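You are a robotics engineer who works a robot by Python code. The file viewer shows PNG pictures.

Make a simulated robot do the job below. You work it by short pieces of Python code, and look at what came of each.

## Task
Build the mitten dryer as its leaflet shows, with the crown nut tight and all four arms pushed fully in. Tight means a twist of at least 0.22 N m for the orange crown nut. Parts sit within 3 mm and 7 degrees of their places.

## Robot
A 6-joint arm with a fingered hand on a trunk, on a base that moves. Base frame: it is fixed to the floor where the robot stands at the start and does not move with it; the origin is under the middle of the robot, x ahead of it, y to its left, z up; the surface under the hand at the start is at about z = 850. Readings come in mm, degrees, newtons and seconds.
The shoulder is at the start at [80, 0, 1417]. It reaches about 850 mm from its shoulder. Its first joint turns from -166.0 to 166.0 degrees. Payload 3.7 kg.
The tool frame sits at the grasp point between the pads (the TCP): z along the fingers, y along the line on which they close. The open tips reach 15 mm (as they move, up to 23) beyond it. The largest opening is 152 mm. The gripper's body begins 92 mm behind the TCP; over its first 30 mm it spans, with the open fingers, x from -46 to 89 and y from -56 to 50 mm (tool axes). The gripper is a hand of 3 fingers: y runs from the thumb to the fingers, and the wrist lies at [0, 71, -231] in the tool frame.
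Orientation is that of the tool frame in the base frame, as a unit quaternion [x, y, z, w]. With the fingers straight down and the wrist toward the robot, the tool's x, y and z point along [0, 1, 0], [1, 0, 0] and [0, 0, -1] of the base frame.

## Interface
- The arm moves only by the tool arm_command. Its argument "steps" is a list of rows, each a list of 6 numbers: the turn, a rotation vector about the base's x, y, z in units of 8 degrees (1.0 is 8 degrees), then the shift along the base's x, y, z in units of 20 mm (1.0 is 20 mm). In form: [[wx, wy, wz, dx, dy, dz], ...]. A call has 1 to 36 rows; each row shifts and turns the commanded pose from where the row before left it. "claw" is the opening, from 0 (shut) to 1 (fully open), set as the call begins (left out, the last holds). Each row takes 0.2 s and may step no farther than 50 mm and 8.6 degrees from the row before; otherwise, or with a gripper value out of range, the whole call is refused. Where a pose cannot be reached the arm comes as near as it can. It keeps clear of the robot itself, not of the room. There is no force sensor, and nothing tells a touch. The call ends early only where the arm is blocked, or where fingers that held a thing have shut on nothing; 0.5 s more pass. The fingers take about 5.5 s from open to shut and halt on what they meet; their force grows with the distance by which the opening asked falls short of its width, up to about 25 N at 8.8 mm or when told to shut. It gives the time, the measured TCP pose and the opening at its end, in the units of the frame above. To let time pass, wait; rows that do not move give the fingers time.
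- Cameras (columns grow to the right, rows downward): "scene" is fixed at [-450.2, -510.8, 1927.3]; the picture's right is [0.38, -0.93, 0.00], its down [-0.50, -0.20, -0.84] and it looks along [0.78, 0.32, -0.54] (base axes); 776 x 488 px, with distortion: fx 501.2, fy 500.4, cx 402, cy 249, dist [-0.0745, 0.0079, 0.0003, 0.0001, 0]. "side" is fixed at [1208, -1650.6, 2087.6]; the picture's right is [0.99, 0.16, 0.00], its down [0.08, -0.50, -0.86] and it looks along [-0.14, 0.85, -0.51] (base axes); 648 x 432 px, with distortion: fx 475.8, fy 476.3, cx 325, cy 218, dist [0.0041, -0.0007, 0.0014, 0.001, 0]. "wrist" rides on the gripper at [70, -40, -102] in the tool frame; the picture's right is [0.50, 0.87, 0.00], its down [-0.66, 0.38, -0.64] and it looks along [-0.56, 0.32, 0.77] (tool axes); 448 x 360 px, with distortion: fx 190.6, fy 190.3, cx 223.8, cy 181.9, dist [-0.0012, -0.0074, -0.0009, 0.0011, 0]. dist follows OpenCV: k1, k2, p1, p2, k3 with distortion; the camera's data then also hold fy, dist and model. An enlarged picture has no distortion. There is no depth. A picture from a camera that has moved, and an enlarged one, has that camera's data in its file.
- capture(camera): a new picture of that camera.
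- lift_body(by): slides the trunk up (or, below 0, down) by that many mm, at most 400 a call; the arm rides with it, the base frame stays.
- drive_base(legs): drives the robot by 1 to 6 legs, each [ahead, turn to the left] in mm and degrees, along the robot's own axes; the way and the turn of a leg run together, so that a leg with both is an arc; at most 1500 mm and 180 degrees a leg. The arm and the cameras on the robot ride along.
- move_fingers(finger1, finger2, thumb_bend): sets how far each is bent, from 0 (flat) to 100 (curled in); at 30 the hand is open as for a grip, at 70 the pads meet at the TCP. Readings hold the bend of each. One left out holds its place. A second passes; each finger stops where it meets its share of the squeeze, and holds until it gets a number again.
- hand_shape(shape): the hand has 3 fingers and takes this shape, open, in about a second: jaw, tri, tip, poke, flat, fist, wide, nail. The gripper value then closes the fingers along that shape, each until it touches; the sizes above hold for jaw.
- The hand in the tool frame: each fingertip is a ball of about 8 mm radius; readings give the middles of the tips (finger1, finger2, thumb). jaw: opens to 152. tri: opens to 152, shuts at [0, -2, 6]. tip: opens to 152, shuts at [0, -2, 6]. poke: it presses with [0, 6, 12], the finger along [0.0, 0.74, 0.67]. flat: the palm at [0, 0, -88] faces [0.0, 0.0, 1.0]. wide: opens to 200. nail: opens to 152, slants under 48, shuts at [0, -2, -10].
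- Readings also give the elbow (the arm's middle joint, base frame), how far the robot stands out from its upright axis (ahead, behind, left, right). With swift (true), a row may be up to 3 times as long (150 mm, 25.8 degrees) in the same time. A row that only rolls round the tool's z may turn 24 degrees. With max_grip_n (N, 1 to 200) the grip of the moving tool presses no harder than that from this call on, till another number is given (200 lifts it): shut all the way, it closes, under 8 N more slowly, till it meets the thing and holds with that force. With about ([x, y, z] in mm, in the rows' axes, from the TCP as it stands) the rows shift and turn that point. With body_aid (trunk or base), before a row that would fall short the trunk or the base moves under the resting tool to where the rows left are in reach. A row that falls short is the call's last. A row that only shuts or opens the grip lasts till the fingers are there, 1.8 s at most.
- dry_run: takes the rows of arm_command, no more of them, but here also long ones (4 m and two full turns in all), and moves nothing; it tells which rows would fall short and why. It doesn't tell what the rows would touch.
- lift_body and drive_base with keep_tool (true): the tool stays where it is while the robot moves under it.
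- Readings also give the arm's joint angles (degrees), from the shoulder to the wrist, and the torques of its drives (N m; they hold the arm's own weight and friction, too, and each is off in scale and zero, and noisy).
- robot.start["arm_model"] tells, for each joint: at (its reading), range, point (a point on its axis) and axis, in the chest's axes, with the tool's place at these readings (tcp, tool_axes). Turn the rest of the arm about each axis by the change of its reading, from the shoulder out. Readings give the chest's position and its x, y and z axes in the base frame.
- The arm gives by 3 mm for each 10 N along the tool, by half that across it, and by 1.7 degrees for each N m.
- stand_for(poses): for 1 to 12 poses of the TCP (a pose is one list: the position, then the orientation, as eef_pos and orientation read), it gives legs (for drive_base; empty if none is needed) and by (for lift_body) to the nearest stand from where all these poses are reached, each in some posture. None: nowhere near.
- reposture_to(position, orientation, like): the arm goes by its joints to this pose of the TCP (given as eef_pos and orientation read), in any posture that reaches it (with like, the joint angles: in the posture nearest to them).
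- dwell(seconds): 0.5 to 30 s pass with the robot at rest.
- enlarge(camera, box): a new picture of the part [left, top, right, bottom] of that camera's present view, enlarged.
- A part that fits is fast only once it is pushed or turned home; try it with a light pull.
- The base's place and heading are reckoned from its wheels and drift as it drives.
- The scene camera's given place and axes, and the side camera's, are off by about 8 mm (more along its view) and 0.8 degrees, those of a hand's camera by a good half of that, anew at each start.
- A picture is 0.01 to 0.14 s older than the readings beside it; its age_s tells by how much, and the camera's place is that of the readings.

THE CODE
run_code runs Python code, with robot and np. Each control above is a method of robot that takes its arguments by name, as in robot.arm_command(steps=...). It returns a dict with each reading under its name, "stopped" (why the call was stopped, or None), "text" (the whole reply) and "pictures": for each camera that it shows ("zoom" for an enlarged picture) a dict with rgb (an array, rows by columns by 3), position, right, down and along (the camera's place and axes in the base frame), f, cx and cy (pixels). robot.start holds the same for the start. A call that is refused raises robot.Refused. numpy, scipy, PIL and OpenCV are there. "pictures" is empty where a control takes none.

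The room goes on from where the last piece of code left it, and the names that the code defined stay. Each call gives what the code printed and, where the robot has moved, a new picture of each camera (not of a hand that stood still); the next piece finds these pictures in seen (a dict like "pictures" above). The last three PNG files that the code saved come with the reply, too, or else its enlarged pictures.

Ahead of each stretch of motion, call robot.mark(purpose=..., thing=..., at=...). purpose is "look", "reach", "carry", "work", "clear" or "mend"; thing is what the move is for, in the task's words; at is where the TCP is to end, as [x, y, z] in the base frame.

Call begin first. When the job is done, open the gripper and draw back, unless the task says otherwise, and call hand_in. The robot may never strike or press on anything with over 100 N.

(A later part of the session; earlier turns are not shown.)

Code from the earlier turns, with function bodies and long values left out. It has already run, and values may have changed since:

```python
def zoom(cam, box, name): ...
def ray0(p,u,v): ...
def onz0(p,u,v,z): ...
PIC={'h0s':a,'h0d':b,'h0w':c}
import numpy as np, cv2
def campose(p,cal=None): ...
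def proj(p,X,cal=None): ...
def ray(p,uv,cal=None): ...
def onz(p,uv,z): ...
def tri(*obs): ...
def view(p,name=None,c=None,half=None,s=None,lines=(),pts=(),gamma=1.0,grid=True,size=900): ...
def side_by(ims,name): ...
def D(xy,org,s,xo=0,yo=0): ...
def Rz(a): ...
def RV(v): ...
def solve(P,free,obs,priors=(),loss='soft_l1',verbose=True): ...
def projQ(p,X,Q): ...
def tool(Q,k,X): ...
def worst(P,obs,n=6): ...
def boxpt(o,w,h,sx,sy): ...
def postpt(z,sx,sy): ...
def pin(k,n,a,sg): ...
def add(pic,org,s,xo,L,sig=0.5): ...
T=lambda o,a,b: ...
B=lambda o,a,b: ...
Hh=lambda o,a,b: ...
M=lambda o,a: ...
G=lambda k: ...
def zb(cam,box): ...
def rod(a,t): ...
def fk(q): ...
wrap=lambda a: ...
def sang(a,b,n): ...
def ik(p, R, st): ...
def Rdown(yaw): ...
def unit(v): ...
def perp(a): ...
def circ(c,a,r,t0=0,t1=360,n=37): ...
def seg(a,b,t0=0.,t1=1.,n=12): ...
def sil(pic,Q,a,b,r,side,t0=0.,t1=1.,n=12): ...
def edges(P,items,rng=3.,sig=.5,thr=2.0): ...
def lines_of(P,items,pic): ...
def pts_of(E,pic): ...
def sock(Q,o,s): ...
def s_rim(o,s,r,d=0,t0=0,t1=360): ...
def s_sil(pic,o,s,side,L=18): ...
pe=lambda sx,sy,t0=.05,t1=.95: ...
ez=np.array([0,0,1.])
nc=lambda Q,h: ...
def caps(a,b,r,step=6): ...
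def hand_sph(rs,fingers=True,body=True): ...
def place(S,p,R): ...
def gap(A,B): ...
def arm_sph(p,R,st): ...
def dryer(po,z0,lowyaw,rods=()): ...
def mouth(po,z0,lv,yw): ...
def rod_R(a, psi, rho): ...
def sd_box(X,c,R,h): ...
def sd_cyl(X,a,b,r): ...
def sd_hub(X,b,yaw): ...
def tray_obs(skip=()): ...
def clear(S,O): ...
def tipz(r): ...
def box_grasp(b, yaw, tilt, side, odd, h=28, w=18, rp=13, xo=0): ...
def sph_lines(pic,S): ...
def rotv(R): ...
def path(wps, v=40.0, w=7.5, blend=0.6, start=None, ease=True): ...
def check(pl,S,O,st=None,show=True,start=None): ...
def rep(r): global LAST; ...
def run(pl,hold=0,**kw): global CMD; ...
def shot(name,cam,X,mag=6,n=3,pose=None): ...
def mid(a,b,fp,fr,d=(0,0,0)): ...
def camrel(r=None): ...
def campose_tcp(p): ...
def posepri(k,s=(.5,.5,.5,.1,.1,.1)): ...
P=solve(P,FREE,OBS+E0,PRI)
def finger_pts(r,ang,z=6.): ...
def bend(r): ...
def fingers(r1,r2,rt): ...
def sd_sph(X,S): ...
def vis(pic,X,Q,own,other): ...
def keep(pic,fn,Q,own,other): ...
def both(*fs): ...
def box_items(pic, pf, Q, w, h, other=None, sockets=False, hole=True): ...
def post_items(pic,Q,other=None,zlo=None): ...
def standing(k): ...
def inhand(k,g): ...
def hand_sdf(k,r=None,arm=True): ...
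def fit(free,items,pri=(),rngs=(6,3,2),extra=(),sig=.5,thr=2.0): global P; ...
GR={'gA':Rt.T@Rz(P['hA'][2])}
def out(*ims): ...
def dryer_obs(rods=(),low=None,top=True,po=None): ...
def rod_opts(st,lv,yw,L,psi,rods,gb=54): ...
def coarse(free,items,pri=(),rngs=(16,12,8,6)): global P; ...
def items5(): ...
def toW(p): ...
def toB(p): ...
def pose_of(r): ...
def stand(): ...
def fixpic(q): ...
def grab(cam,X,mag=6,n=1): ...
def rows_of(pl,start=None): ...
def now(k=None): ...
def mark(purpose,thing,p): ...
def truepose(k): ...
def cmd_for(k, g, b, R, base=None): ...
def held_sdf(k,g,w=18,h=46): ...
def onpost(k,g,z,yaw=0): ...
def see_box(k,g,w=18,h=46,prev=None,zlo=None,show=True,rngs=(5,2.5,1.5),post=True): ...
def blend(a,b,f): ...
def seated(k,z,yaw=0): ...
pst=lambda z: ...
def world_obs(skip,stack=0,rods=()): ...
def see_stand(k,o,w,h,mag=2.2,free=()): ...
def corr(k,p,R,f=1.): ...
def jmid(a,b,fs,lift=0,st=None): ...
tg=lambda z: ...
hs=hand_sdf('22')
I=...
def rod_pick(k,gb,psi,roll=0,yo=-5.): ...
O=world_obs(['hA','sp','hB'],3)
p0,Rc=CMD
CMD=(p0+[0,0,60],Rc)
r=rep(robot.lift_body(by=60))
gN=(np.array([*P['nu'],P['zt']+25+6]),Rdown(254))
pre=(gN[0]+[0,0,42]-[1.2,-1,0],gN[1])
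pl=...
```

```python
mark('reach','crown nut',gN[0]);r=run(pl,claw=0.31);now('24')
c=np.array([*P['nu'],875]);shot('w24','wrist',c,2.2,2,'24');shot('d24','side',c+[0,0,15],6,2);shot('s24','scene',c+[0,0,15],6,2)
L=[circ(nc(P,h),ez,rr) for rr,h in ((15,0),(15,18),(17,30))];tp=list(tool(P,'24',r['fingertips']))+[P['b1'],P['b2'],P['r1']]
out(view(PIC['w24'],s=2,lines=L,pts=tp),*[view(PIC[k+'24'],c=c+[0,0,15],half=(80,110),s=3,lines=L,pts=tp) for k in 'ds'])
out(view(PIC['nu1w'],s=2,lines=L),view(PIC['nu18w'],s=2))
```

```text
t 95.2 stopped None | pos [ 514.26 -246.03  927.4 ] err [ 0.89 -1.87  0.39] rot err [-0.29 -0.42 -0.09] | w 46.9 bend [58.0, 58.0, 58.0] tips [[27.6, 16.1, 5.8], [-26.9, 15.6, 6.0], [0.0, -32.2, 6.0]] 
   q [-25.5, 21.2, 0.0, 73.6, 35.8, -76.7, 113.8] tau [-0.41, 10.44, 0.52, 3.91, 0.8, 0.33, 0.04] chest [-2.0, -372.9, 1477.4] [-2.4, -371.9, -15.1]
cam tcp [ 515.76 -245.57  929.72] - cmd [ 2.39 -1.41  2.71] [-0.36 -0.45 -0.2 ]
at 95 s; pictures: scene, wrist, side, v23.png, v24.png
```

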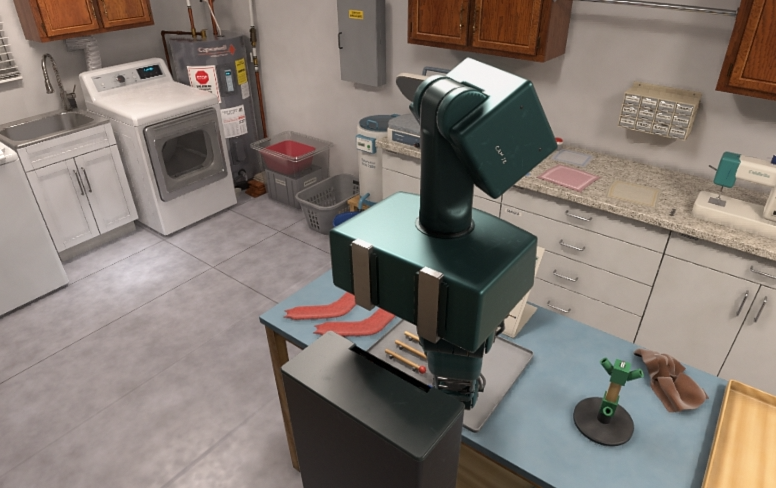

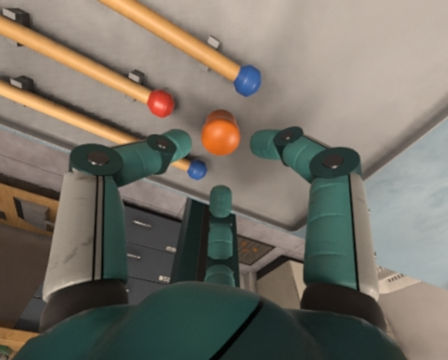

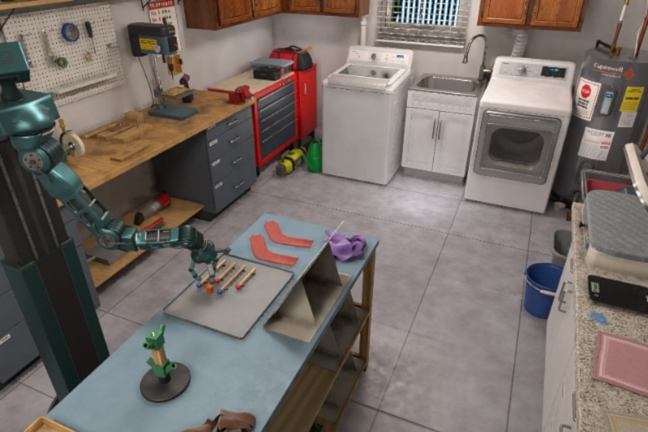

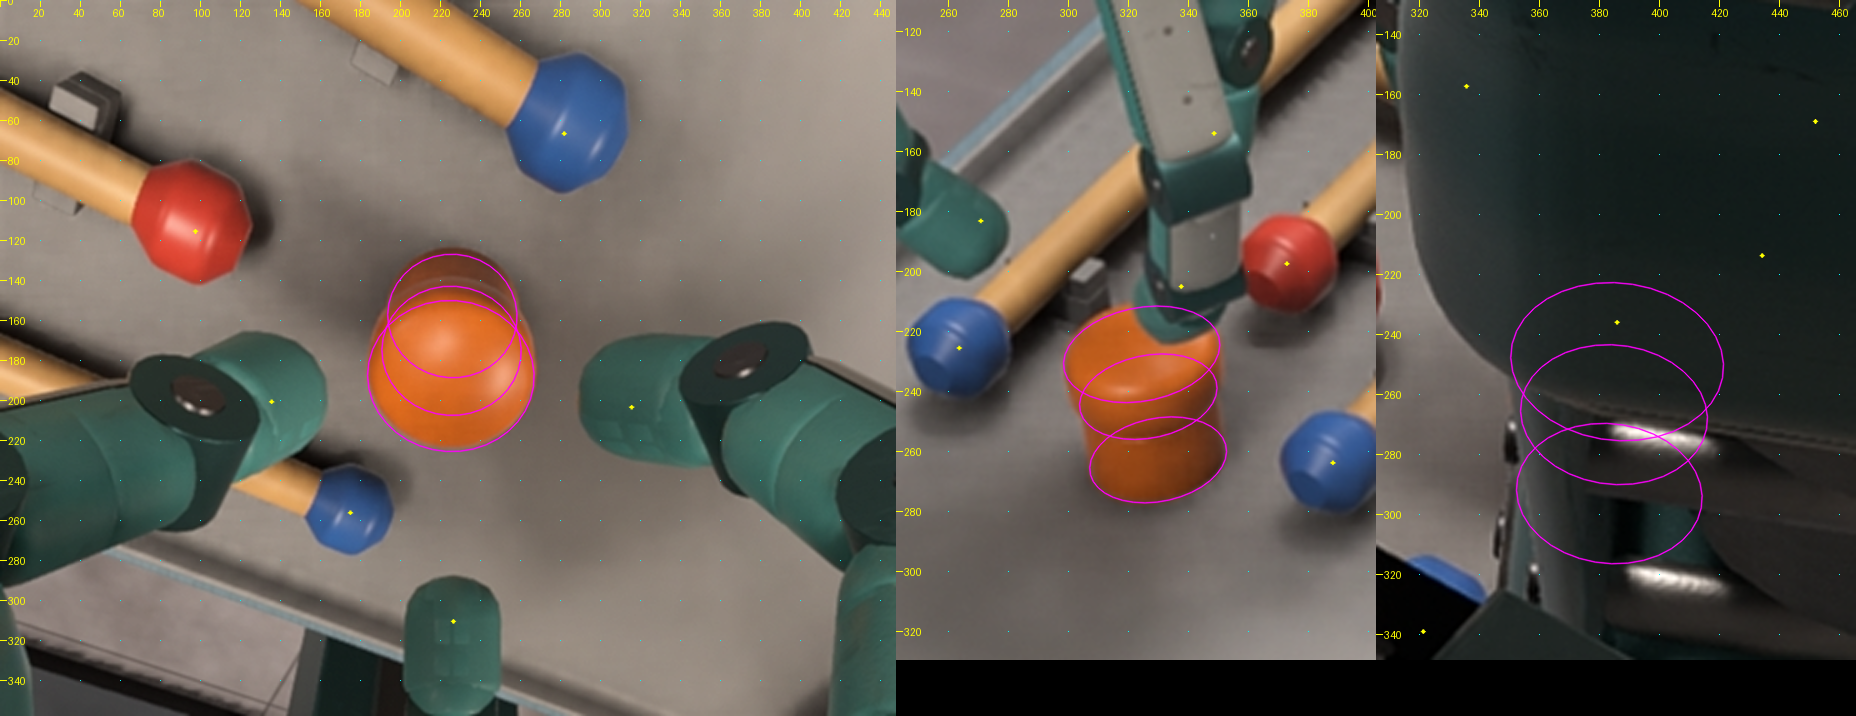

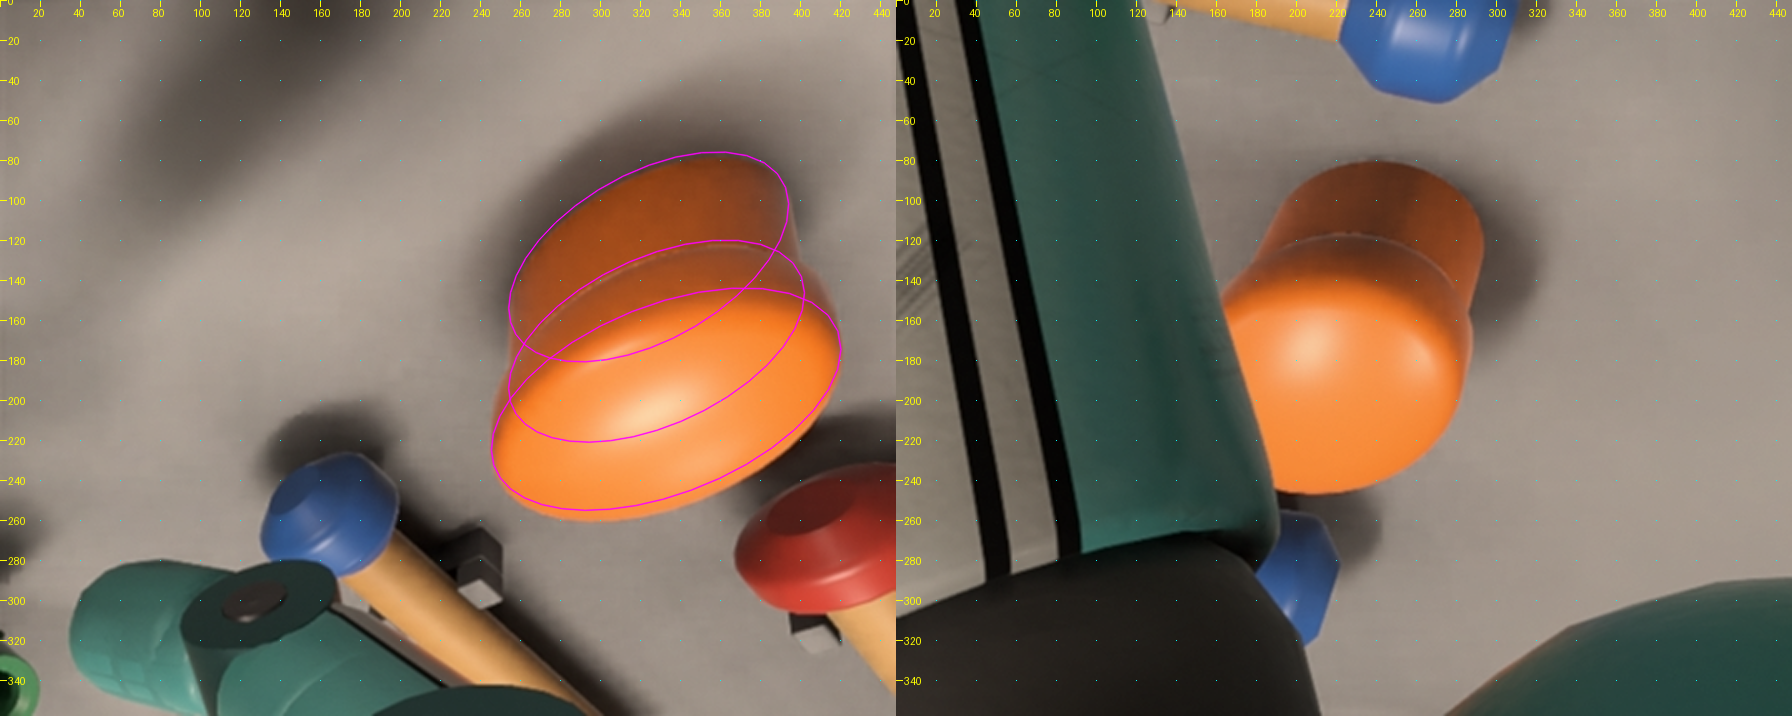

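```python
lib11=r'''
def prof_sil(pic,Q,b,R,prof):
    # outline of a convex body of revolution, in its own axes
    from scipy.spatial import ConvexHull
    L=np.vstack([circ([0,0,h],[0,0,1.],r,0,357,120) for r,h in prof]);uv=projQ(PIC[pic],b+L@R.T,Q);v=ConvexHull(uv).vertices;v=np.r_[v,v[0]]
    s=np.r_[0,np.cumsum(np.linalg.norm(np.diff(uv[v],axis=0),axis=1))];t=np.linspace(0,s[-1],48);return np.stack([np.interp(t,s,L[v,i]) for i in range(3)],1)
def prof_sdf(b,R,prof):
    rr,hh=np.array(prof).T
    def f(X):
        Y=(X-b)@R;return np.maximum(np.hypot(Y[:,0],Y[:,1])-np.interp(Y[:,2],hh,rr),np.maximum(hh[0]-Y[:,2],Y[:,2]-hh[-1]))
    return f
NUTP=[(15,18),(17,30),(14,34)]
def nut_items(pic,pf,Q,other=None):
    b,R=pf(Q);W=lambda L:(lambda Q:pf(Q)[0]+L@pf(Q)[1].T);o=(campose(PIC[pic],Q)[0]-b)@R;u,v=perp([0,0,1.]);a0=np.degrees(np.arctan2(o@v,o@u))
    lo=prof_sdf(b,R,[(15,0),(15,18)]);up=prof_sdf(b,R,NUTP);al=both(lo,up);z=np.array([0,0,1.]);res=[]
    res+=keep(pic,W(circ([0,0,0],z,15,a0-80,a0+80,25)),Q,al,other)+keep(pic,W(circ([0,0,18],z,15,a0-45,a0+45,15)),Q,al,other)
    res+=keep(pic,W(prof_sil(pic,Q,b,R,NUTP)),Q,al,other)
    for sd in (1,-1): res+=keep(pic,W((sil(pic,Q,b,b+R[:,2]*16,15,sd,n=8)-b)@R),Q,al,other)
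    return res
'''
open('lib11.py','w').write(lib11);exec(lib11)
nutst=lambda Q:(nc(Q,0),np.eye(3))
best=[]
for r1,h1,r2,h2 in [(17,30,14,34),(17,30,15,33),(17,30,13,34),(17,31,14,34),(17,30,16,32),(17,30,12,34),(17,30,14,33),(17,31,15,33),(17,29,14,33),(17,30,15,32)]:
    NUTP=[(15,18),(r1,h1),(r2,h2)];I=[]
    for pic in ('nu1w','hub0s','hub0d'): I+=nut_items(pic,nutst,P)
    E=edges(P,I,3);e=np.concatenate([((projQ(PIC[o[0]],o[1](P),P)-o[2])*o[4]).sum(-1) for o in E]);best.append((np.mean(np.abs(e)).round(3),NUTP))
print(sorted(best)[:4]);NUTP=min(best)[1]
hs=hand_sdf('24');I=nut_items('w24',nutst,P,hs)
X=[('w24',G(k),D(xy,(0,0),2),.8) for k,xy in (('b2',(567,123)),('r1',(192,222)),('b1',(350,509)))]
fit(['e_24'],I,[posepri('24',(2,2,1,.1,.1,.15))],extra=X);print('true-cmd',truepose('24')[0]-CMD[0])
gN=(np.array([*P['nu'],P['zt']+20+6]),Rdown(254))
print(clear(place(hand_sph([32]*3),*gN),tray_obs(['hA','hB','sp','nu'])))
out(view(PIC['w24'],s=2,lines=lines_of(P,I,'w24')),view(PIC['nu1w'],s=2,lines=lines_of(P,nut_items('nu1w',nutst,P),'nu1w')))
```

```text
[(np.float64(0.665), [(15, 18), (17, 31), (15, 33)]), (np.float64(0.668), [(15, 18), (17, 31), (14, 34)]), (np.float64(0.681), [(15, 18), (17, 30), (14, 34)]), (np.float64(0.684), [(15, 18), (17, 30), (16, 32)])]
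rms 0.73 n 101
  e_24 [-2.3  -0.34 -0.9  -0.   -0.06 -0.02] +- [0.22 0.14 0.47 0.1  0.11 0.13]
true-cmd [ 0.09 -1.74  1.81]
(5.1, 'r1')
at 95 s; pictures: v25.png
```

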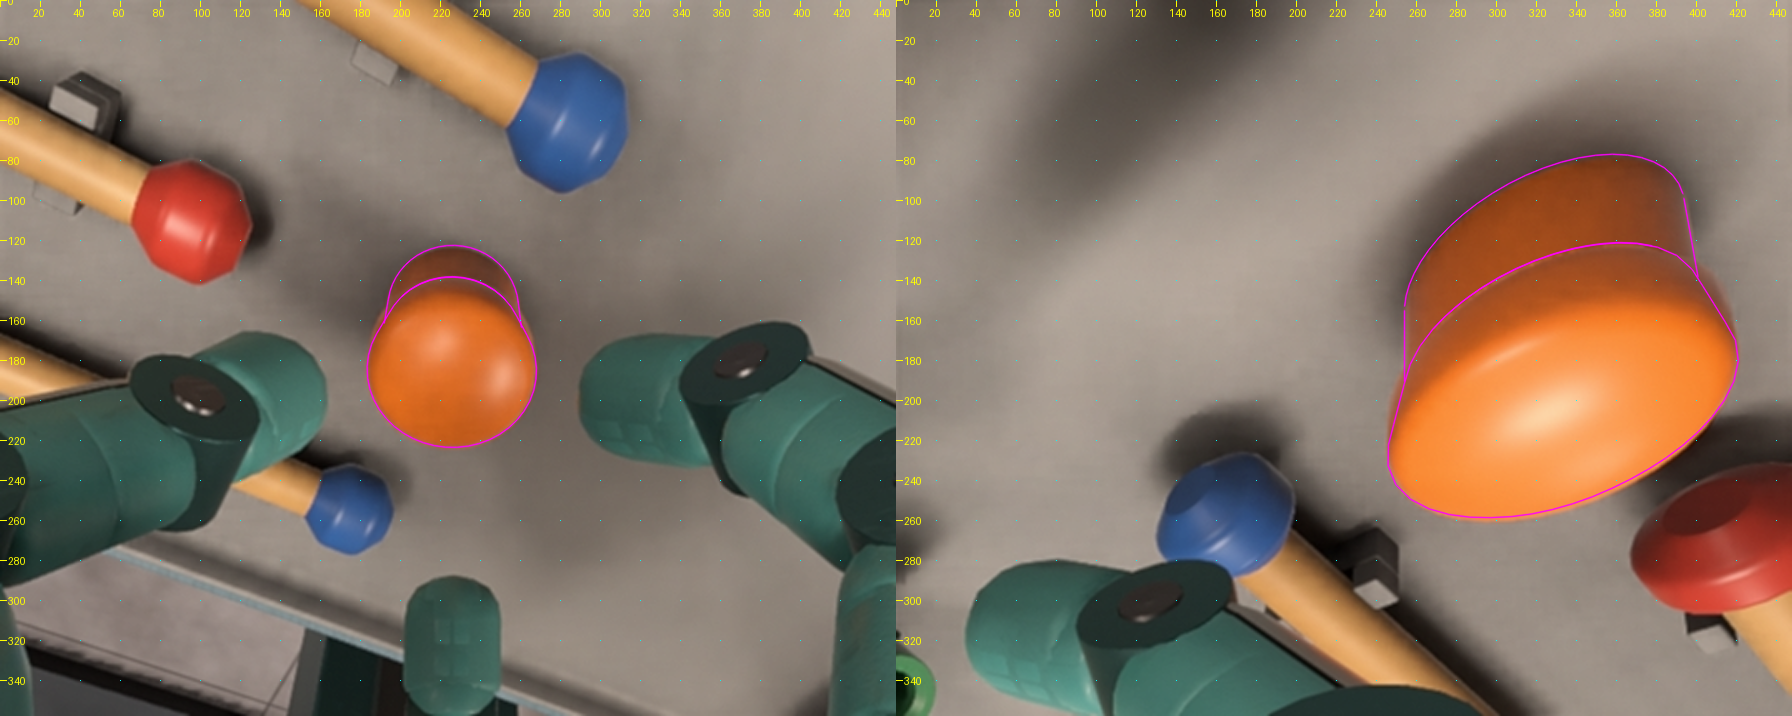

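```python
tgt=corr('24',*gN);tgt=(tgt[0]+[0,0,.7],tgt[1])
r=run(path([tgt],v=11));r=run([],hold=2,claw=0.12);now('25')
P['e_25']=P['e_24']*.7;t,Rt=truepose('25');GR['gN']=Rt.T;P['gN']=np.r_[0,0,(Rt.T@(nc(P,0)-t))[2],0,0,0];print(Rt.T@(nc(P,0)-t))
def see_nut(k,prev=None,cams='wds',stack=True,show=True,new=True,rngs=(6,3,2)):
    if new: now(k)
    if prev: P['e_'+k]=P['e_'+prev].copy()
    b,Rb=inhand(k,'gN')(P);hs=hand_sdf(k);I=[];ns=prof_sdf(b,Rb,[(15,0)]+NUTP)
    for c,cam,mag in (('w','wrist',2.2),('d','side',6),('s','scene',6)):
        if c not in cams: continue
        shot(c+k,cam,b+[0,0,5],mag,2,k);I+=nut_items(c+k,inhand(k,'gN'),P,both(hs,world_obs([],3)['h1'] if b[2]>1064 else None))
        if stack: I+=box_items(c+k,seated('B','zB',90),P,18,46,both(hs,ns,pst(1062)),True,False)
    g0=P['gN'].copy();po0=P['po'].copy()
    fit(['gN','e_'+k]+(['po'] if stack else []),I,[posepri(k,(3,3,1,.15,.15,.3)),lambda Q:(Q['gN']-g0)/[3,3,3,3,3,.01],lambda Q:(Q['po']-po0)/[1,1,1]],rngs=rngs,thr=1.5)
    b,Rb=inhand(k,'gN')(P);print('nut at',b,'axis tilt',np.degrees(Rb[:2,2]),'off post',b[:2]-P['po'][:2],'true-cmd',truepose(k)[0]-CMD[0])
    if show: out(view(PIC['w'+k],c=[224,179],half=(150,170),s=2,gamma=.7,lines=lines_of(P,I,'w'+k)),*[view(PIC[c+k],c=b+[0,0,5],half=(90,115),s=3,gamma=.7,lines=lines_of(P,I,c+k)) for c in cams[1:]])
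    return I
I=see_nut('25',cams='wd',stack=False,new=False)
```

```text
t 96.8 stopped None | pos [ 516.46 -246.53  879.3 ] err [ 1.99 -3.11  0.4 ] rot err [-0.03 -0.38  0.22] | w 46.9 bend [58.0, 58.0, 58.0] tips [[27.6, 16.1, 5.8], [-26.9, 15.6, 6.0], [0.0, -32.2, 6.0]] 
   q [-25.3, 23.6, 0.0, 58.8, 38.8, -67.4, 105.6] tau [-0.84, 11.9, 0.98, 3.61, 0.88, 0.19, -0.04] chest [-1.7, -372.7, 1477.4] [-2.4, -371.9, -15.1]
t 98.0 stopped None | pos [ 516.26 -246.43  879.3 ] err [ 1.79 -3.01  0.4 ] rot err [-0.03 -0.38  0.22] | w 29.1 bend [64.0, 65.0, 63.0] tips [[17.8, 9.5, 4.6], [-17.0, 9.3, 4.0], [-0.1, -18.8, 3.9]] 
   q [-25.3, 23.6, 0.0, 58.9, 38.8, -67.5, 105.6] tau [-0.18, 12.05, 0.33, 3.56, 0.8, 0.27, -0.01] chest [-1.8, -372.8, 1477.4] [-2.4, -371.9, -15.1]
cam tcp [ 516.21 -245.05  879.02] - cmd [ 1.74 -1.64  0.12] [-0.15 -0.46  0.09]
[-0.12 -0.05 24.38]
rms 0.44 n 110
  gN [-0.45  0.05 21.34  0.99 -1.72 -0.  ] +- [0.23 0.19 0.33 0.43 0.39 0.01]
  e_25 [-0.6   0.72  0.12  0.   -0.03  0.01] +- [0.56 1.14 0.92 0.15 0.15 0.3 ]
nut at [ 515.22 -244.22  857.8 ] axis tilt [ 1.4  -1.43] off post [-24.17 454.31] true-cmd [ 1.14 -0.92  0.24]
at 98 s; pictures: scene, wrist, side, v26.png
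```

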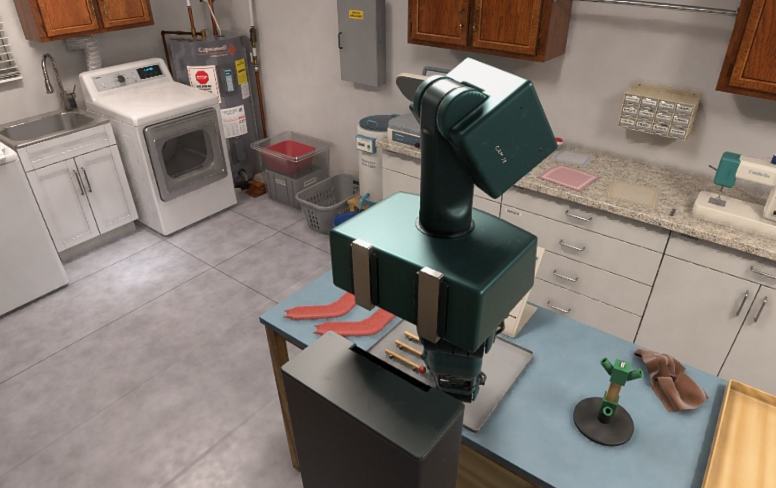

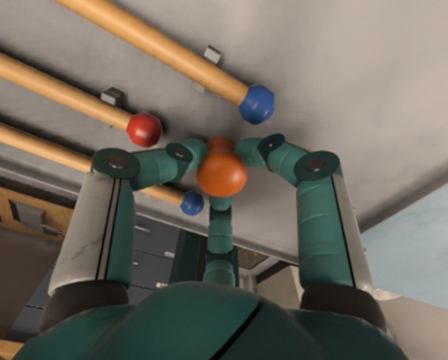

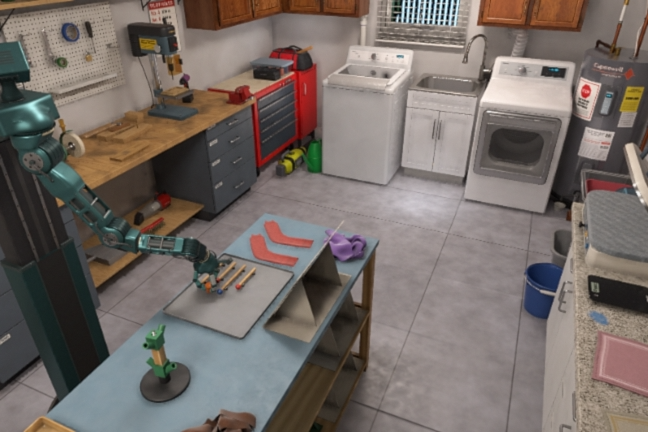

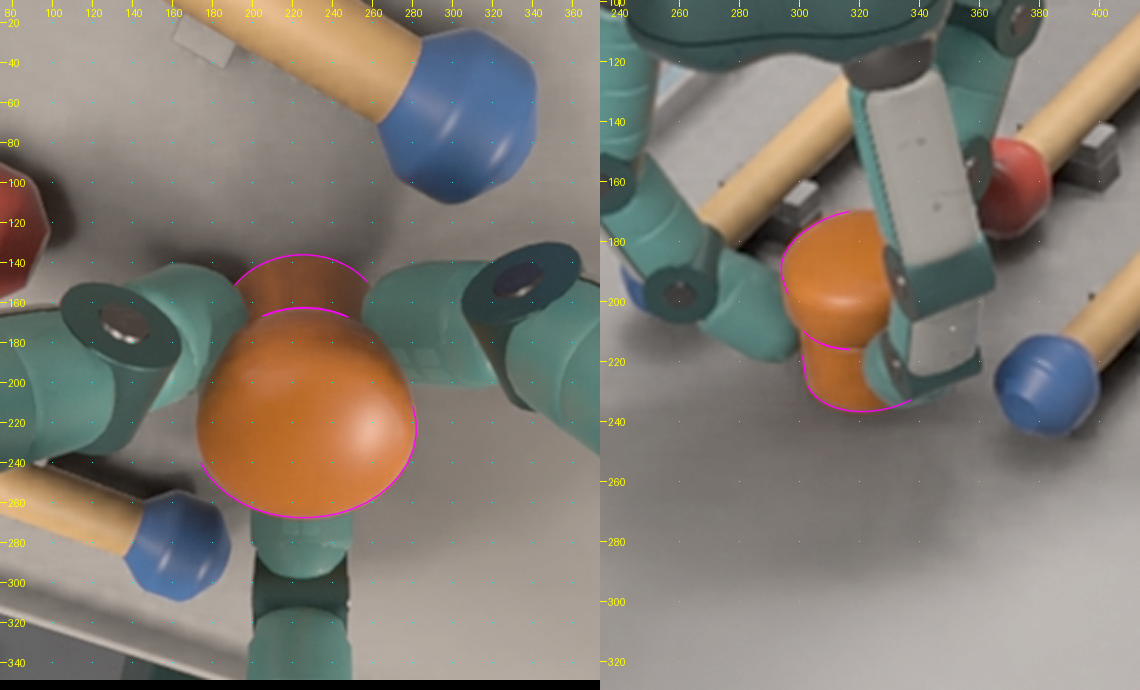

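```python
ab=(np.array([P['po'][0]-1.2,P['po'][1]+1.3,1104.5]),Rdown(256));p0,Rc=CMD
pl=path([(p0+[0,0,30],Rc,18),(np.array([560,-400,1000.]),Rdown(243)),(np.array([560,-560,1085.]),Rdown(240)),(ab[0]+[6,60,4],Rdown(248)),(*ab,25)],v=44)
held=np.array([[*(P['gN'][:3]+[15*np.cos(a),15*np.sin(a),0]),0] for a in np.arange(0,6.3,.5)]+[[*P['gN'][:3],0]])
check(pl[2:],np.vstack([hand_sph([20]*3),held]),world_obs(['hA','sp','hB','nu'],3),show=False,start=pl[1]);d=robot.dry_run(steps=rows_of(pl))['text'];print(d)
if d.startswith('every'):
    mark('carry','crown nut',ab[0]-[0,0,12]);r=run(pl);P['e_x']=P['e_20'].copy();I=see_nut('26','x')
```

```text
rows 14 min margin 1 hand (7.7, 'post') arm (193.6, 'h1') max dq 10
every row is in reach
fingertips at the last pose, as now bent (base frame): [[549.0, -717.0, 1100.0], [515.0, -708.0, 1100.0], [539.0, -684.0, 1100.0]]
t 101.7 stopped None | pos [ 539.91 -698.68 1105.1 ] err [ 1.73 -1.46  0.6 ] rot err [-0.18 -0.56 -0.13] | w 29.1 bend [64.0, 65.0, 63.0] tips [[16.4, 9.7, 5.2], [-17.0, 9.3, 4.0], [-0.1, -18.8, 3.9]] 
   q [25.6, 60.6, 0.0, 36.0, 38.4, -111.3, 73.1] tau [-0.23, 17.89, 1.06, 3.14, 0.8, 0.01, -0.07] chest [-1.9, -373.1, 1477.4] [-2.4, -371.9, -15.1]
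cam tcp [ 540.58 -698.46 1104.72] - cmd [ 2.39 -1.24  0.22] [-0.17 -0.63 -0.16]
rms 0.61 n 637
  gN [-0.33  0.08 21.38  0.93 -1.27  0.  ] +- [0.17 0.14 0.24 0.32 0.3  0.01]
  e_26 [-0.01 -0.43  0.78  0.14 -0.04  0.05] +- [0.15 0.1  0.26 0.1  0.1  0.12]
  po [ 539.08 -698.85   -6.21] +- [0.04 0.03 0.08]
nut at [ 540.47 -698.9  1084.12] axis tilt [ 0.48 -1.07] off post [ 1.39 -0.05] true-cmd [ 2.38 -1.67  1.01]
at 102 s; pictures: scene, wrist, side, v27.png
```

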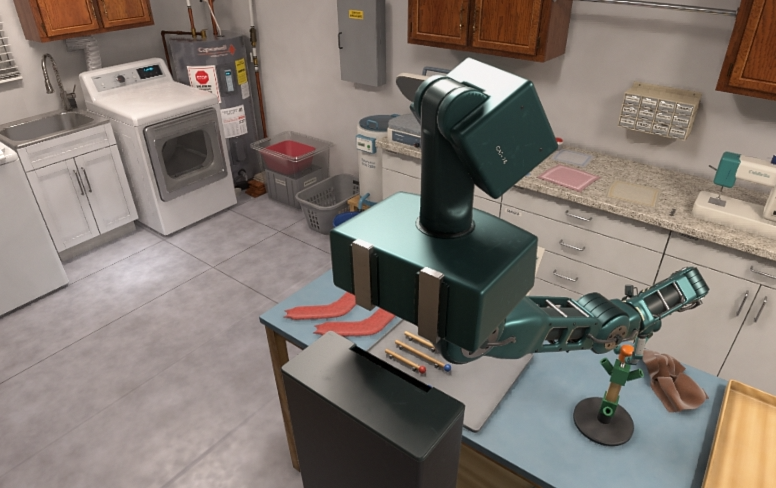

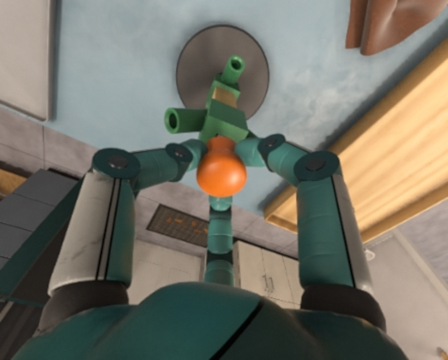

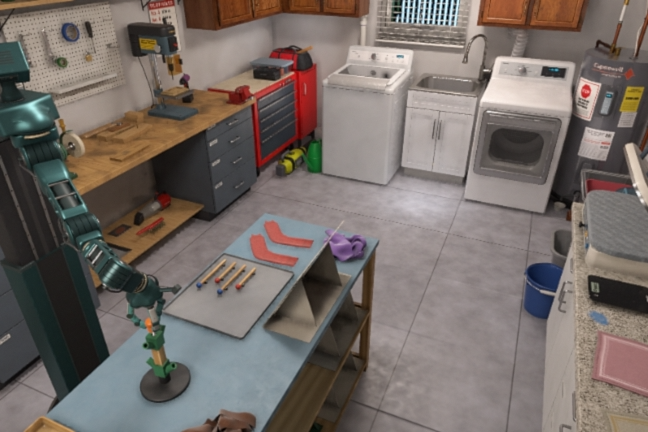

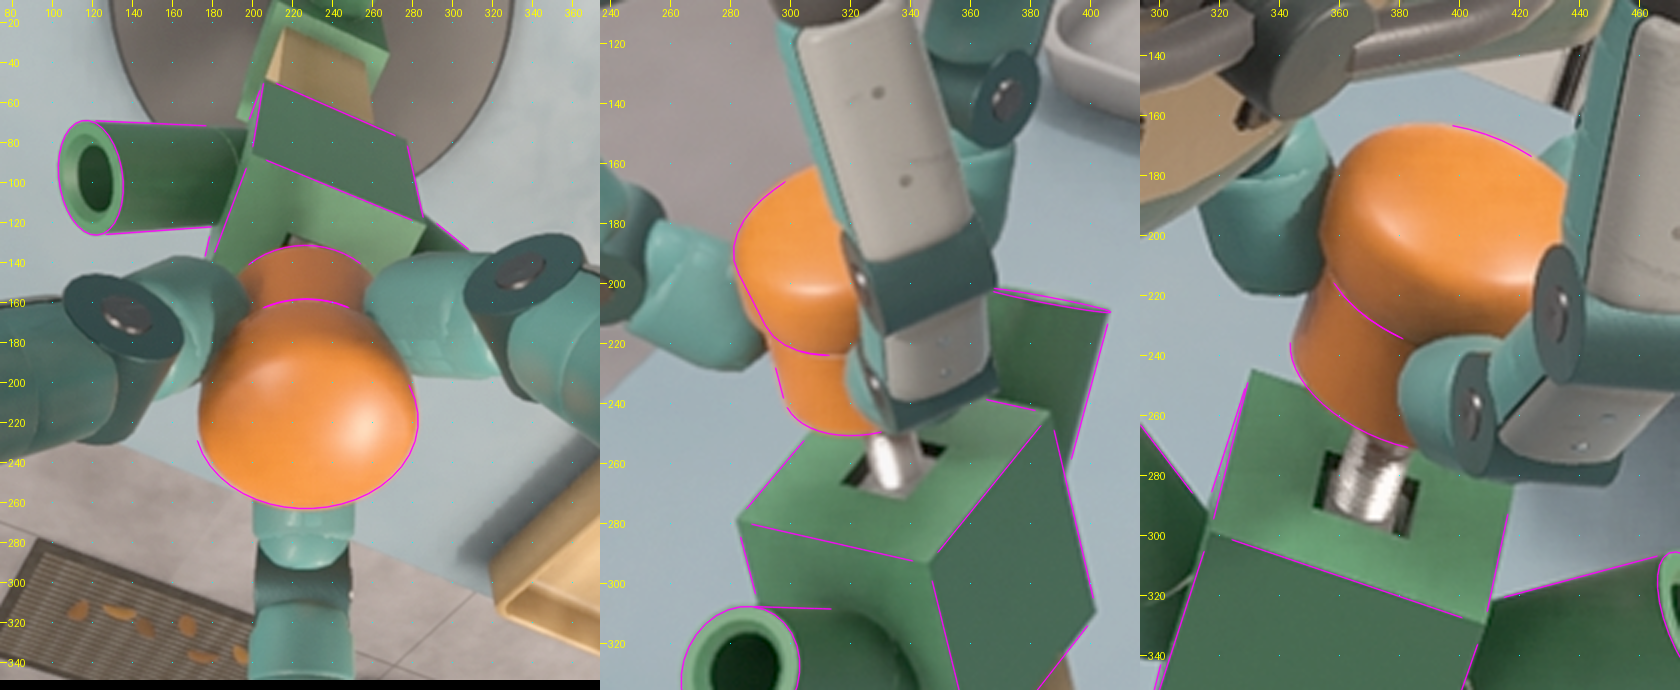

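```python
P['po']=np.array([539.3,-698.75,-6.6])
def nut_to(k,z):
    b,Rb=inhand(k,'gN')(P);ax=np.cross(Rb[:,2],ez);return cmd_for(k,'gN',[*P['po'][:2],z],RV(np.degrees(ax)*.8)@Rb)
r=run(path([(*nut_to('26',1079),3),(*nut_to('26',1069.5),2.5)],w=2));I=see_nut('27','26')
```

```text
t 103.5 stopped None | pos [ 538.51 -698.18 1088.2 ] err [ 1.63 -1.41 -1.63] rot err [ 0.19 -0.34 -0.13] | w 29.6 bend [64.0, 65.0, 63.0] tips [[16.4, 9.7, 5.2], [-17.0, 9.3, 4.0], [-0.1, -18.8, 3.9]] 
   q [25.6, 59.4, 0.0, 35.3, 37.7, -109.4, 71.6] tau [0.91, 17.82, 0.61, 3.36, 0.6, -0.04, -0.11] chest [-1.6, -372.8, 1477.4] [-2.4, -371.9, -15.1]
cam tcp [ 539.97 -697.68 1089.6 ] - cmd [ 3.1  -0.91 -0.23] [ 0.14 -0.42 -0.2 ]
rms 0.59 n 606
  gN [-0.44  0.19 21.34  1.19 -1.46  0.  ] +- [0.16 0.13 0.22 0.32 0.3  0.01]
  e_27 [-0.63 -0.92  0.38  0.15  0.01 -0.11] +- [0.13 0.09 0.24 0.11 0.1  0.14]
  po [ 539.1  -698.88   -6.23] +- [0.04 0.03 0.08]
nut at [ 539.17 -698.9  1068.64] axis tilt [ 0.47 -0.83] off post [ 0.07 -0.01] true-cmd [ 2.47 -1.83  0.14]
at 104 s; pictures: scene, wrist, side, v28.png
```

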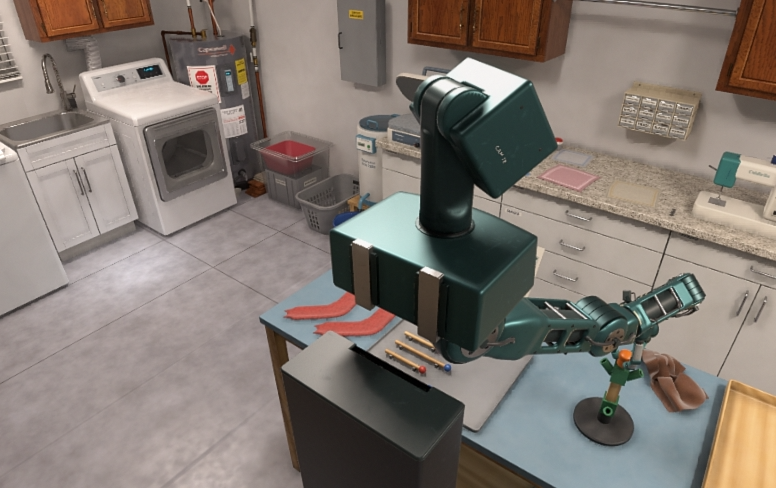

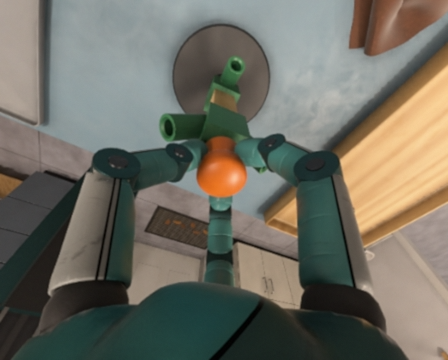

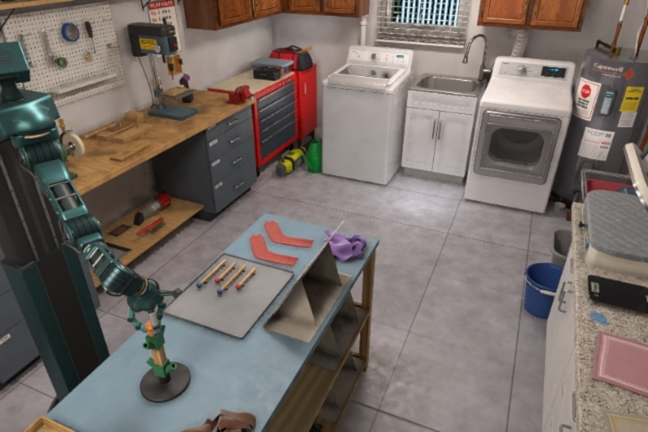

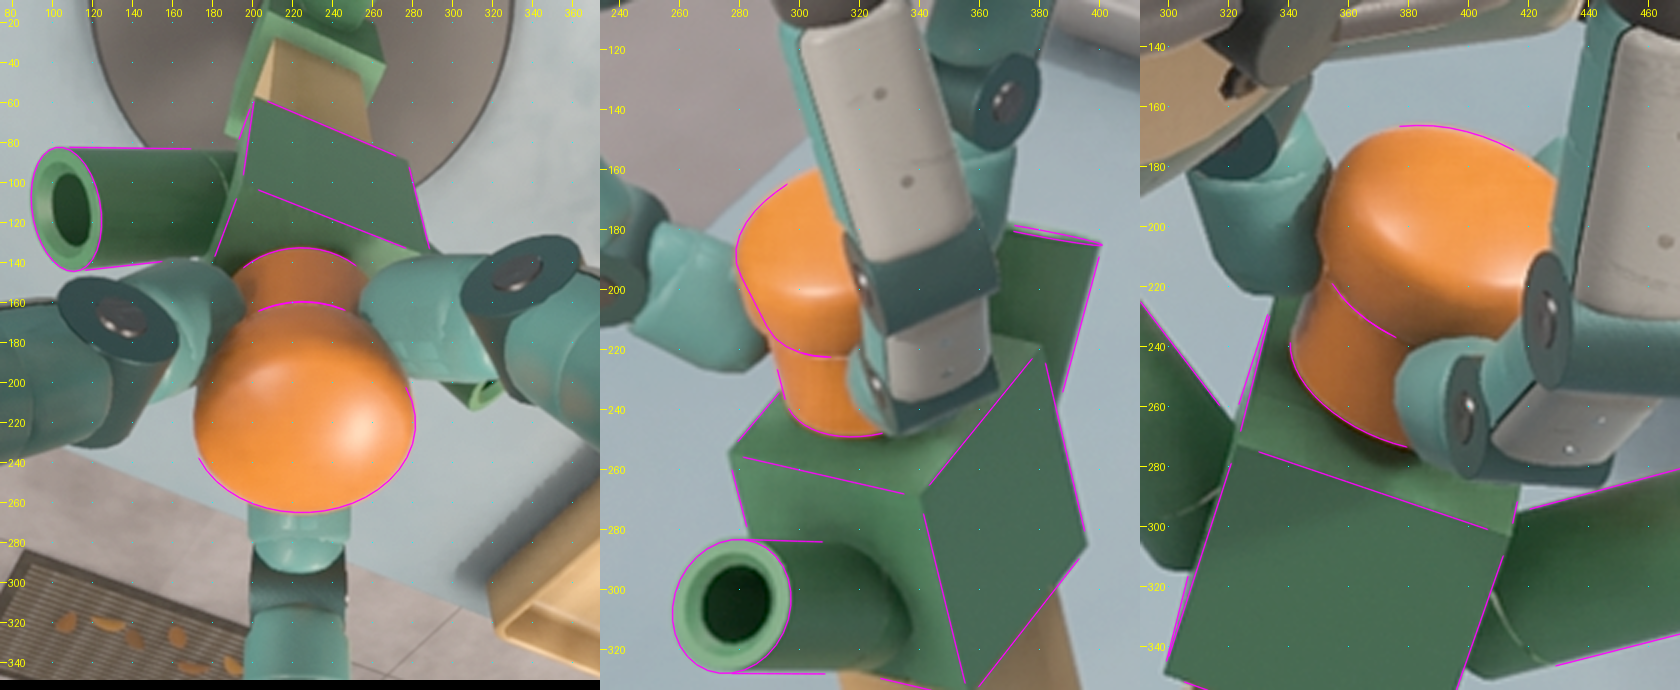

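```python
p0,Rc=CMD;mark('work','crown nut',p0-[0,0,6])
r=run(path([(p0-[0,0,4],Rc)],v=2));I=see_nut('28','27',show=False)
```

```text
t 104.5 stopped None | pos [ 538.81 -697.58 1086.6 ] err [ 1.93 -0.81  0.77] rot err [-0.06 -0.54 -0.13] | w 29.9 bend [65.0, 65.0, 63.0] tips [[16.7, 10.3, 3.8], [-17.0, 9.3, 4.0], [-0.1, -18.8, 3.9]] 
   q [25.5, 59.3, 0.0, 35.2, 37.5, -109.0, 71.4] tau [0.96, 15.98, 0.43, 2.81, 0.29, -0.25, 0.11] chest [-1.7, -372.8, 1477.3] [-2.4, -371.9, -15.1]
cam tcp [ 540.37 -697.25 1088.04] - cmd [ 3.49 -0.48  2.21] [ 0.03 -0.58 -0.15]
rms 0.61 n 596
  gN [-0.26  0.45 21.13 -0.21 -0.86  0.  ] +- [0.16 0.13 0.21 0.31 0.3  0.01]
  e_28 [-0.87 -0.97  0.19  0.07  0.06 -0.1 ] +- [0.13 0.08 0.21 0.11 0.1  0.13]
  po [ 539.07 -698.91   -6.23] +- [0.04 0.04 0.08]
nut at [ 539.47 -698.87 1067.11] axis tilt [0.13 0.86] off post [0.4  0.04] true-cmd [ 2.63 -1.45  2.4 ]
at 104 s; pictures: scene, wrist, side, 441_zoom.png, 443_zoom.png, 444_zoom.png
```

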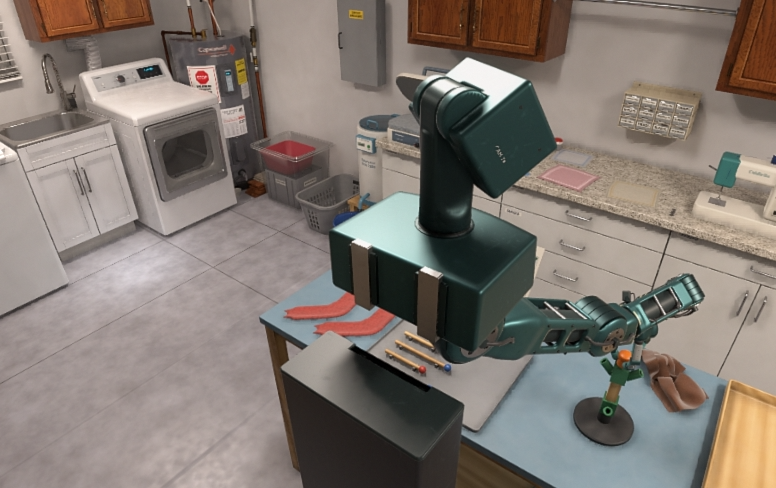

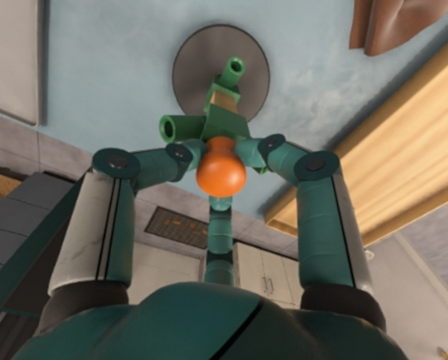

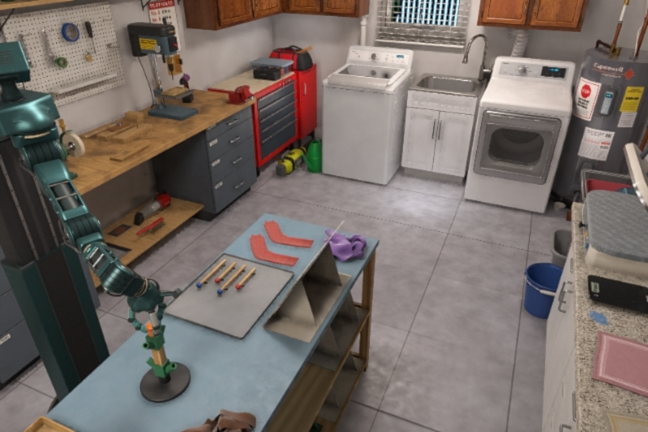

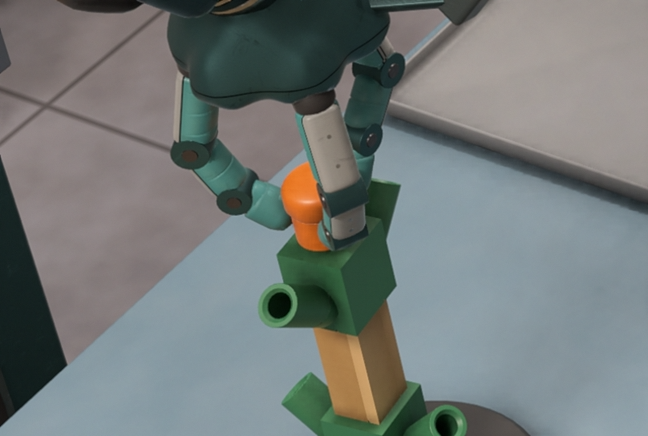

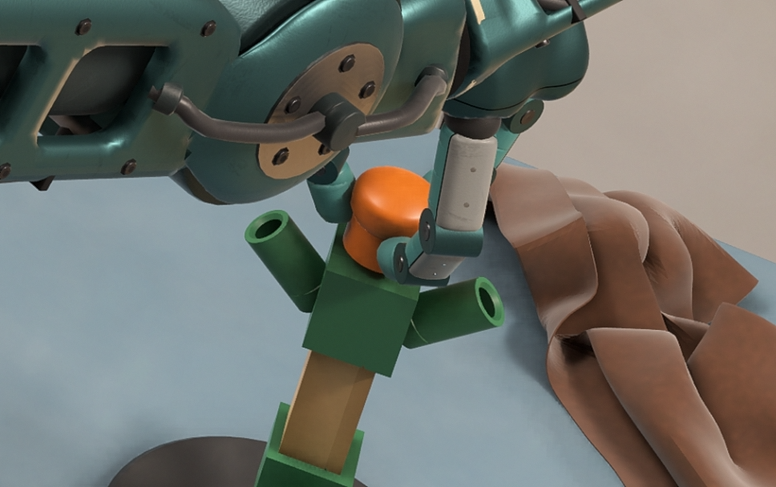

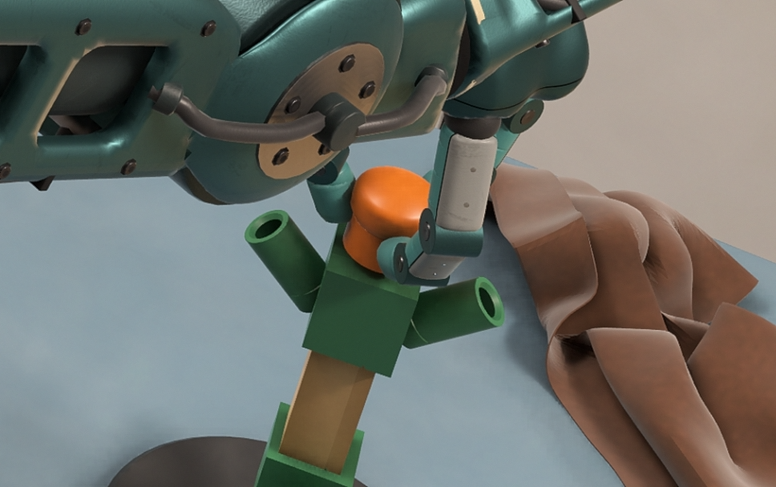

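```python
p0,Rc=CMD
def Rn(y): return RV([.25,.25,0])@Rdown(y)
pl=path([(p0+[.6,0,-.4],Rn(210)),(p0+[1.1,0,-.7],Rn(161))],w=8.2,blend=.4)
check(pl,hand_sph([20]*3),world_obs(['hA','sp','hB','nu','post'],3),show=False);d=robot.dry_run(steps=rows_of(pl))['text'];print(d)
if d.startswith('every'):
    r=run(pl);I=see_nut('29','28')
```

```text
rows 13 min margin 6 hand (7.5, 'h1') arm (206.8, 'h1') max dq 8
every row is in reach
fingertips at the last pose, as now bent (base frame): [[519.0, -715.0, 1081.0], [530.0, -683.0, 1081.0], [552.0, -708.0, 1081.0]]
t 107.4 stopped None | pos [ 539.51 -696.48 1085.9 ] err [1.53 0.29 0.77] rot err [-0.29  0.   -0.35] | w 29.1 bend [65.0, 65.0, 63.0] tips [[16.7, 10.3, 3.8], [-18.0, 9.9, 4.4], [-0.1, -18.8, 3.9]] 
   q [21.0, 37.8, 0.0, 79.3, 10.6, -78.7, 165.0] tau [-0.75, 13.11, 1.41, 1.66, 0.01, 0.35, -0.04] chest [-2.2, -373.1, 1477.3] [-2.4, -371.9, -15.1]
cam tcp [ 540.09 -697.58 1087.3 ] - cmd [ 2.12 -0.81  2.16] [-0.31  0.01 -0.3 ]
rms 0.6 n 583
  gN [-0.3   0.33 21.2   0.71  0.17  0.  ] +- [0.17 0.17 0.23 0.4  0.33 0.01]
  e_29 [-0.32 -1.55  0.71 -0.01 -0.11  0.32] +- [0.1  0.13 0.23 0.1  0.1  0.15]
  po [ 539.07 -698.9    -6.21] +- [0.04 0.03 0.08]
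nut at [ 539.51 -698.76 1066.8 ] axis tilt [-0.37  0.3 ] off post [0.44 0.14] true-cmd [ 1.8  -2.36  2.87]
at 107 s; pictures: scene, wrist, side, v29.png
```

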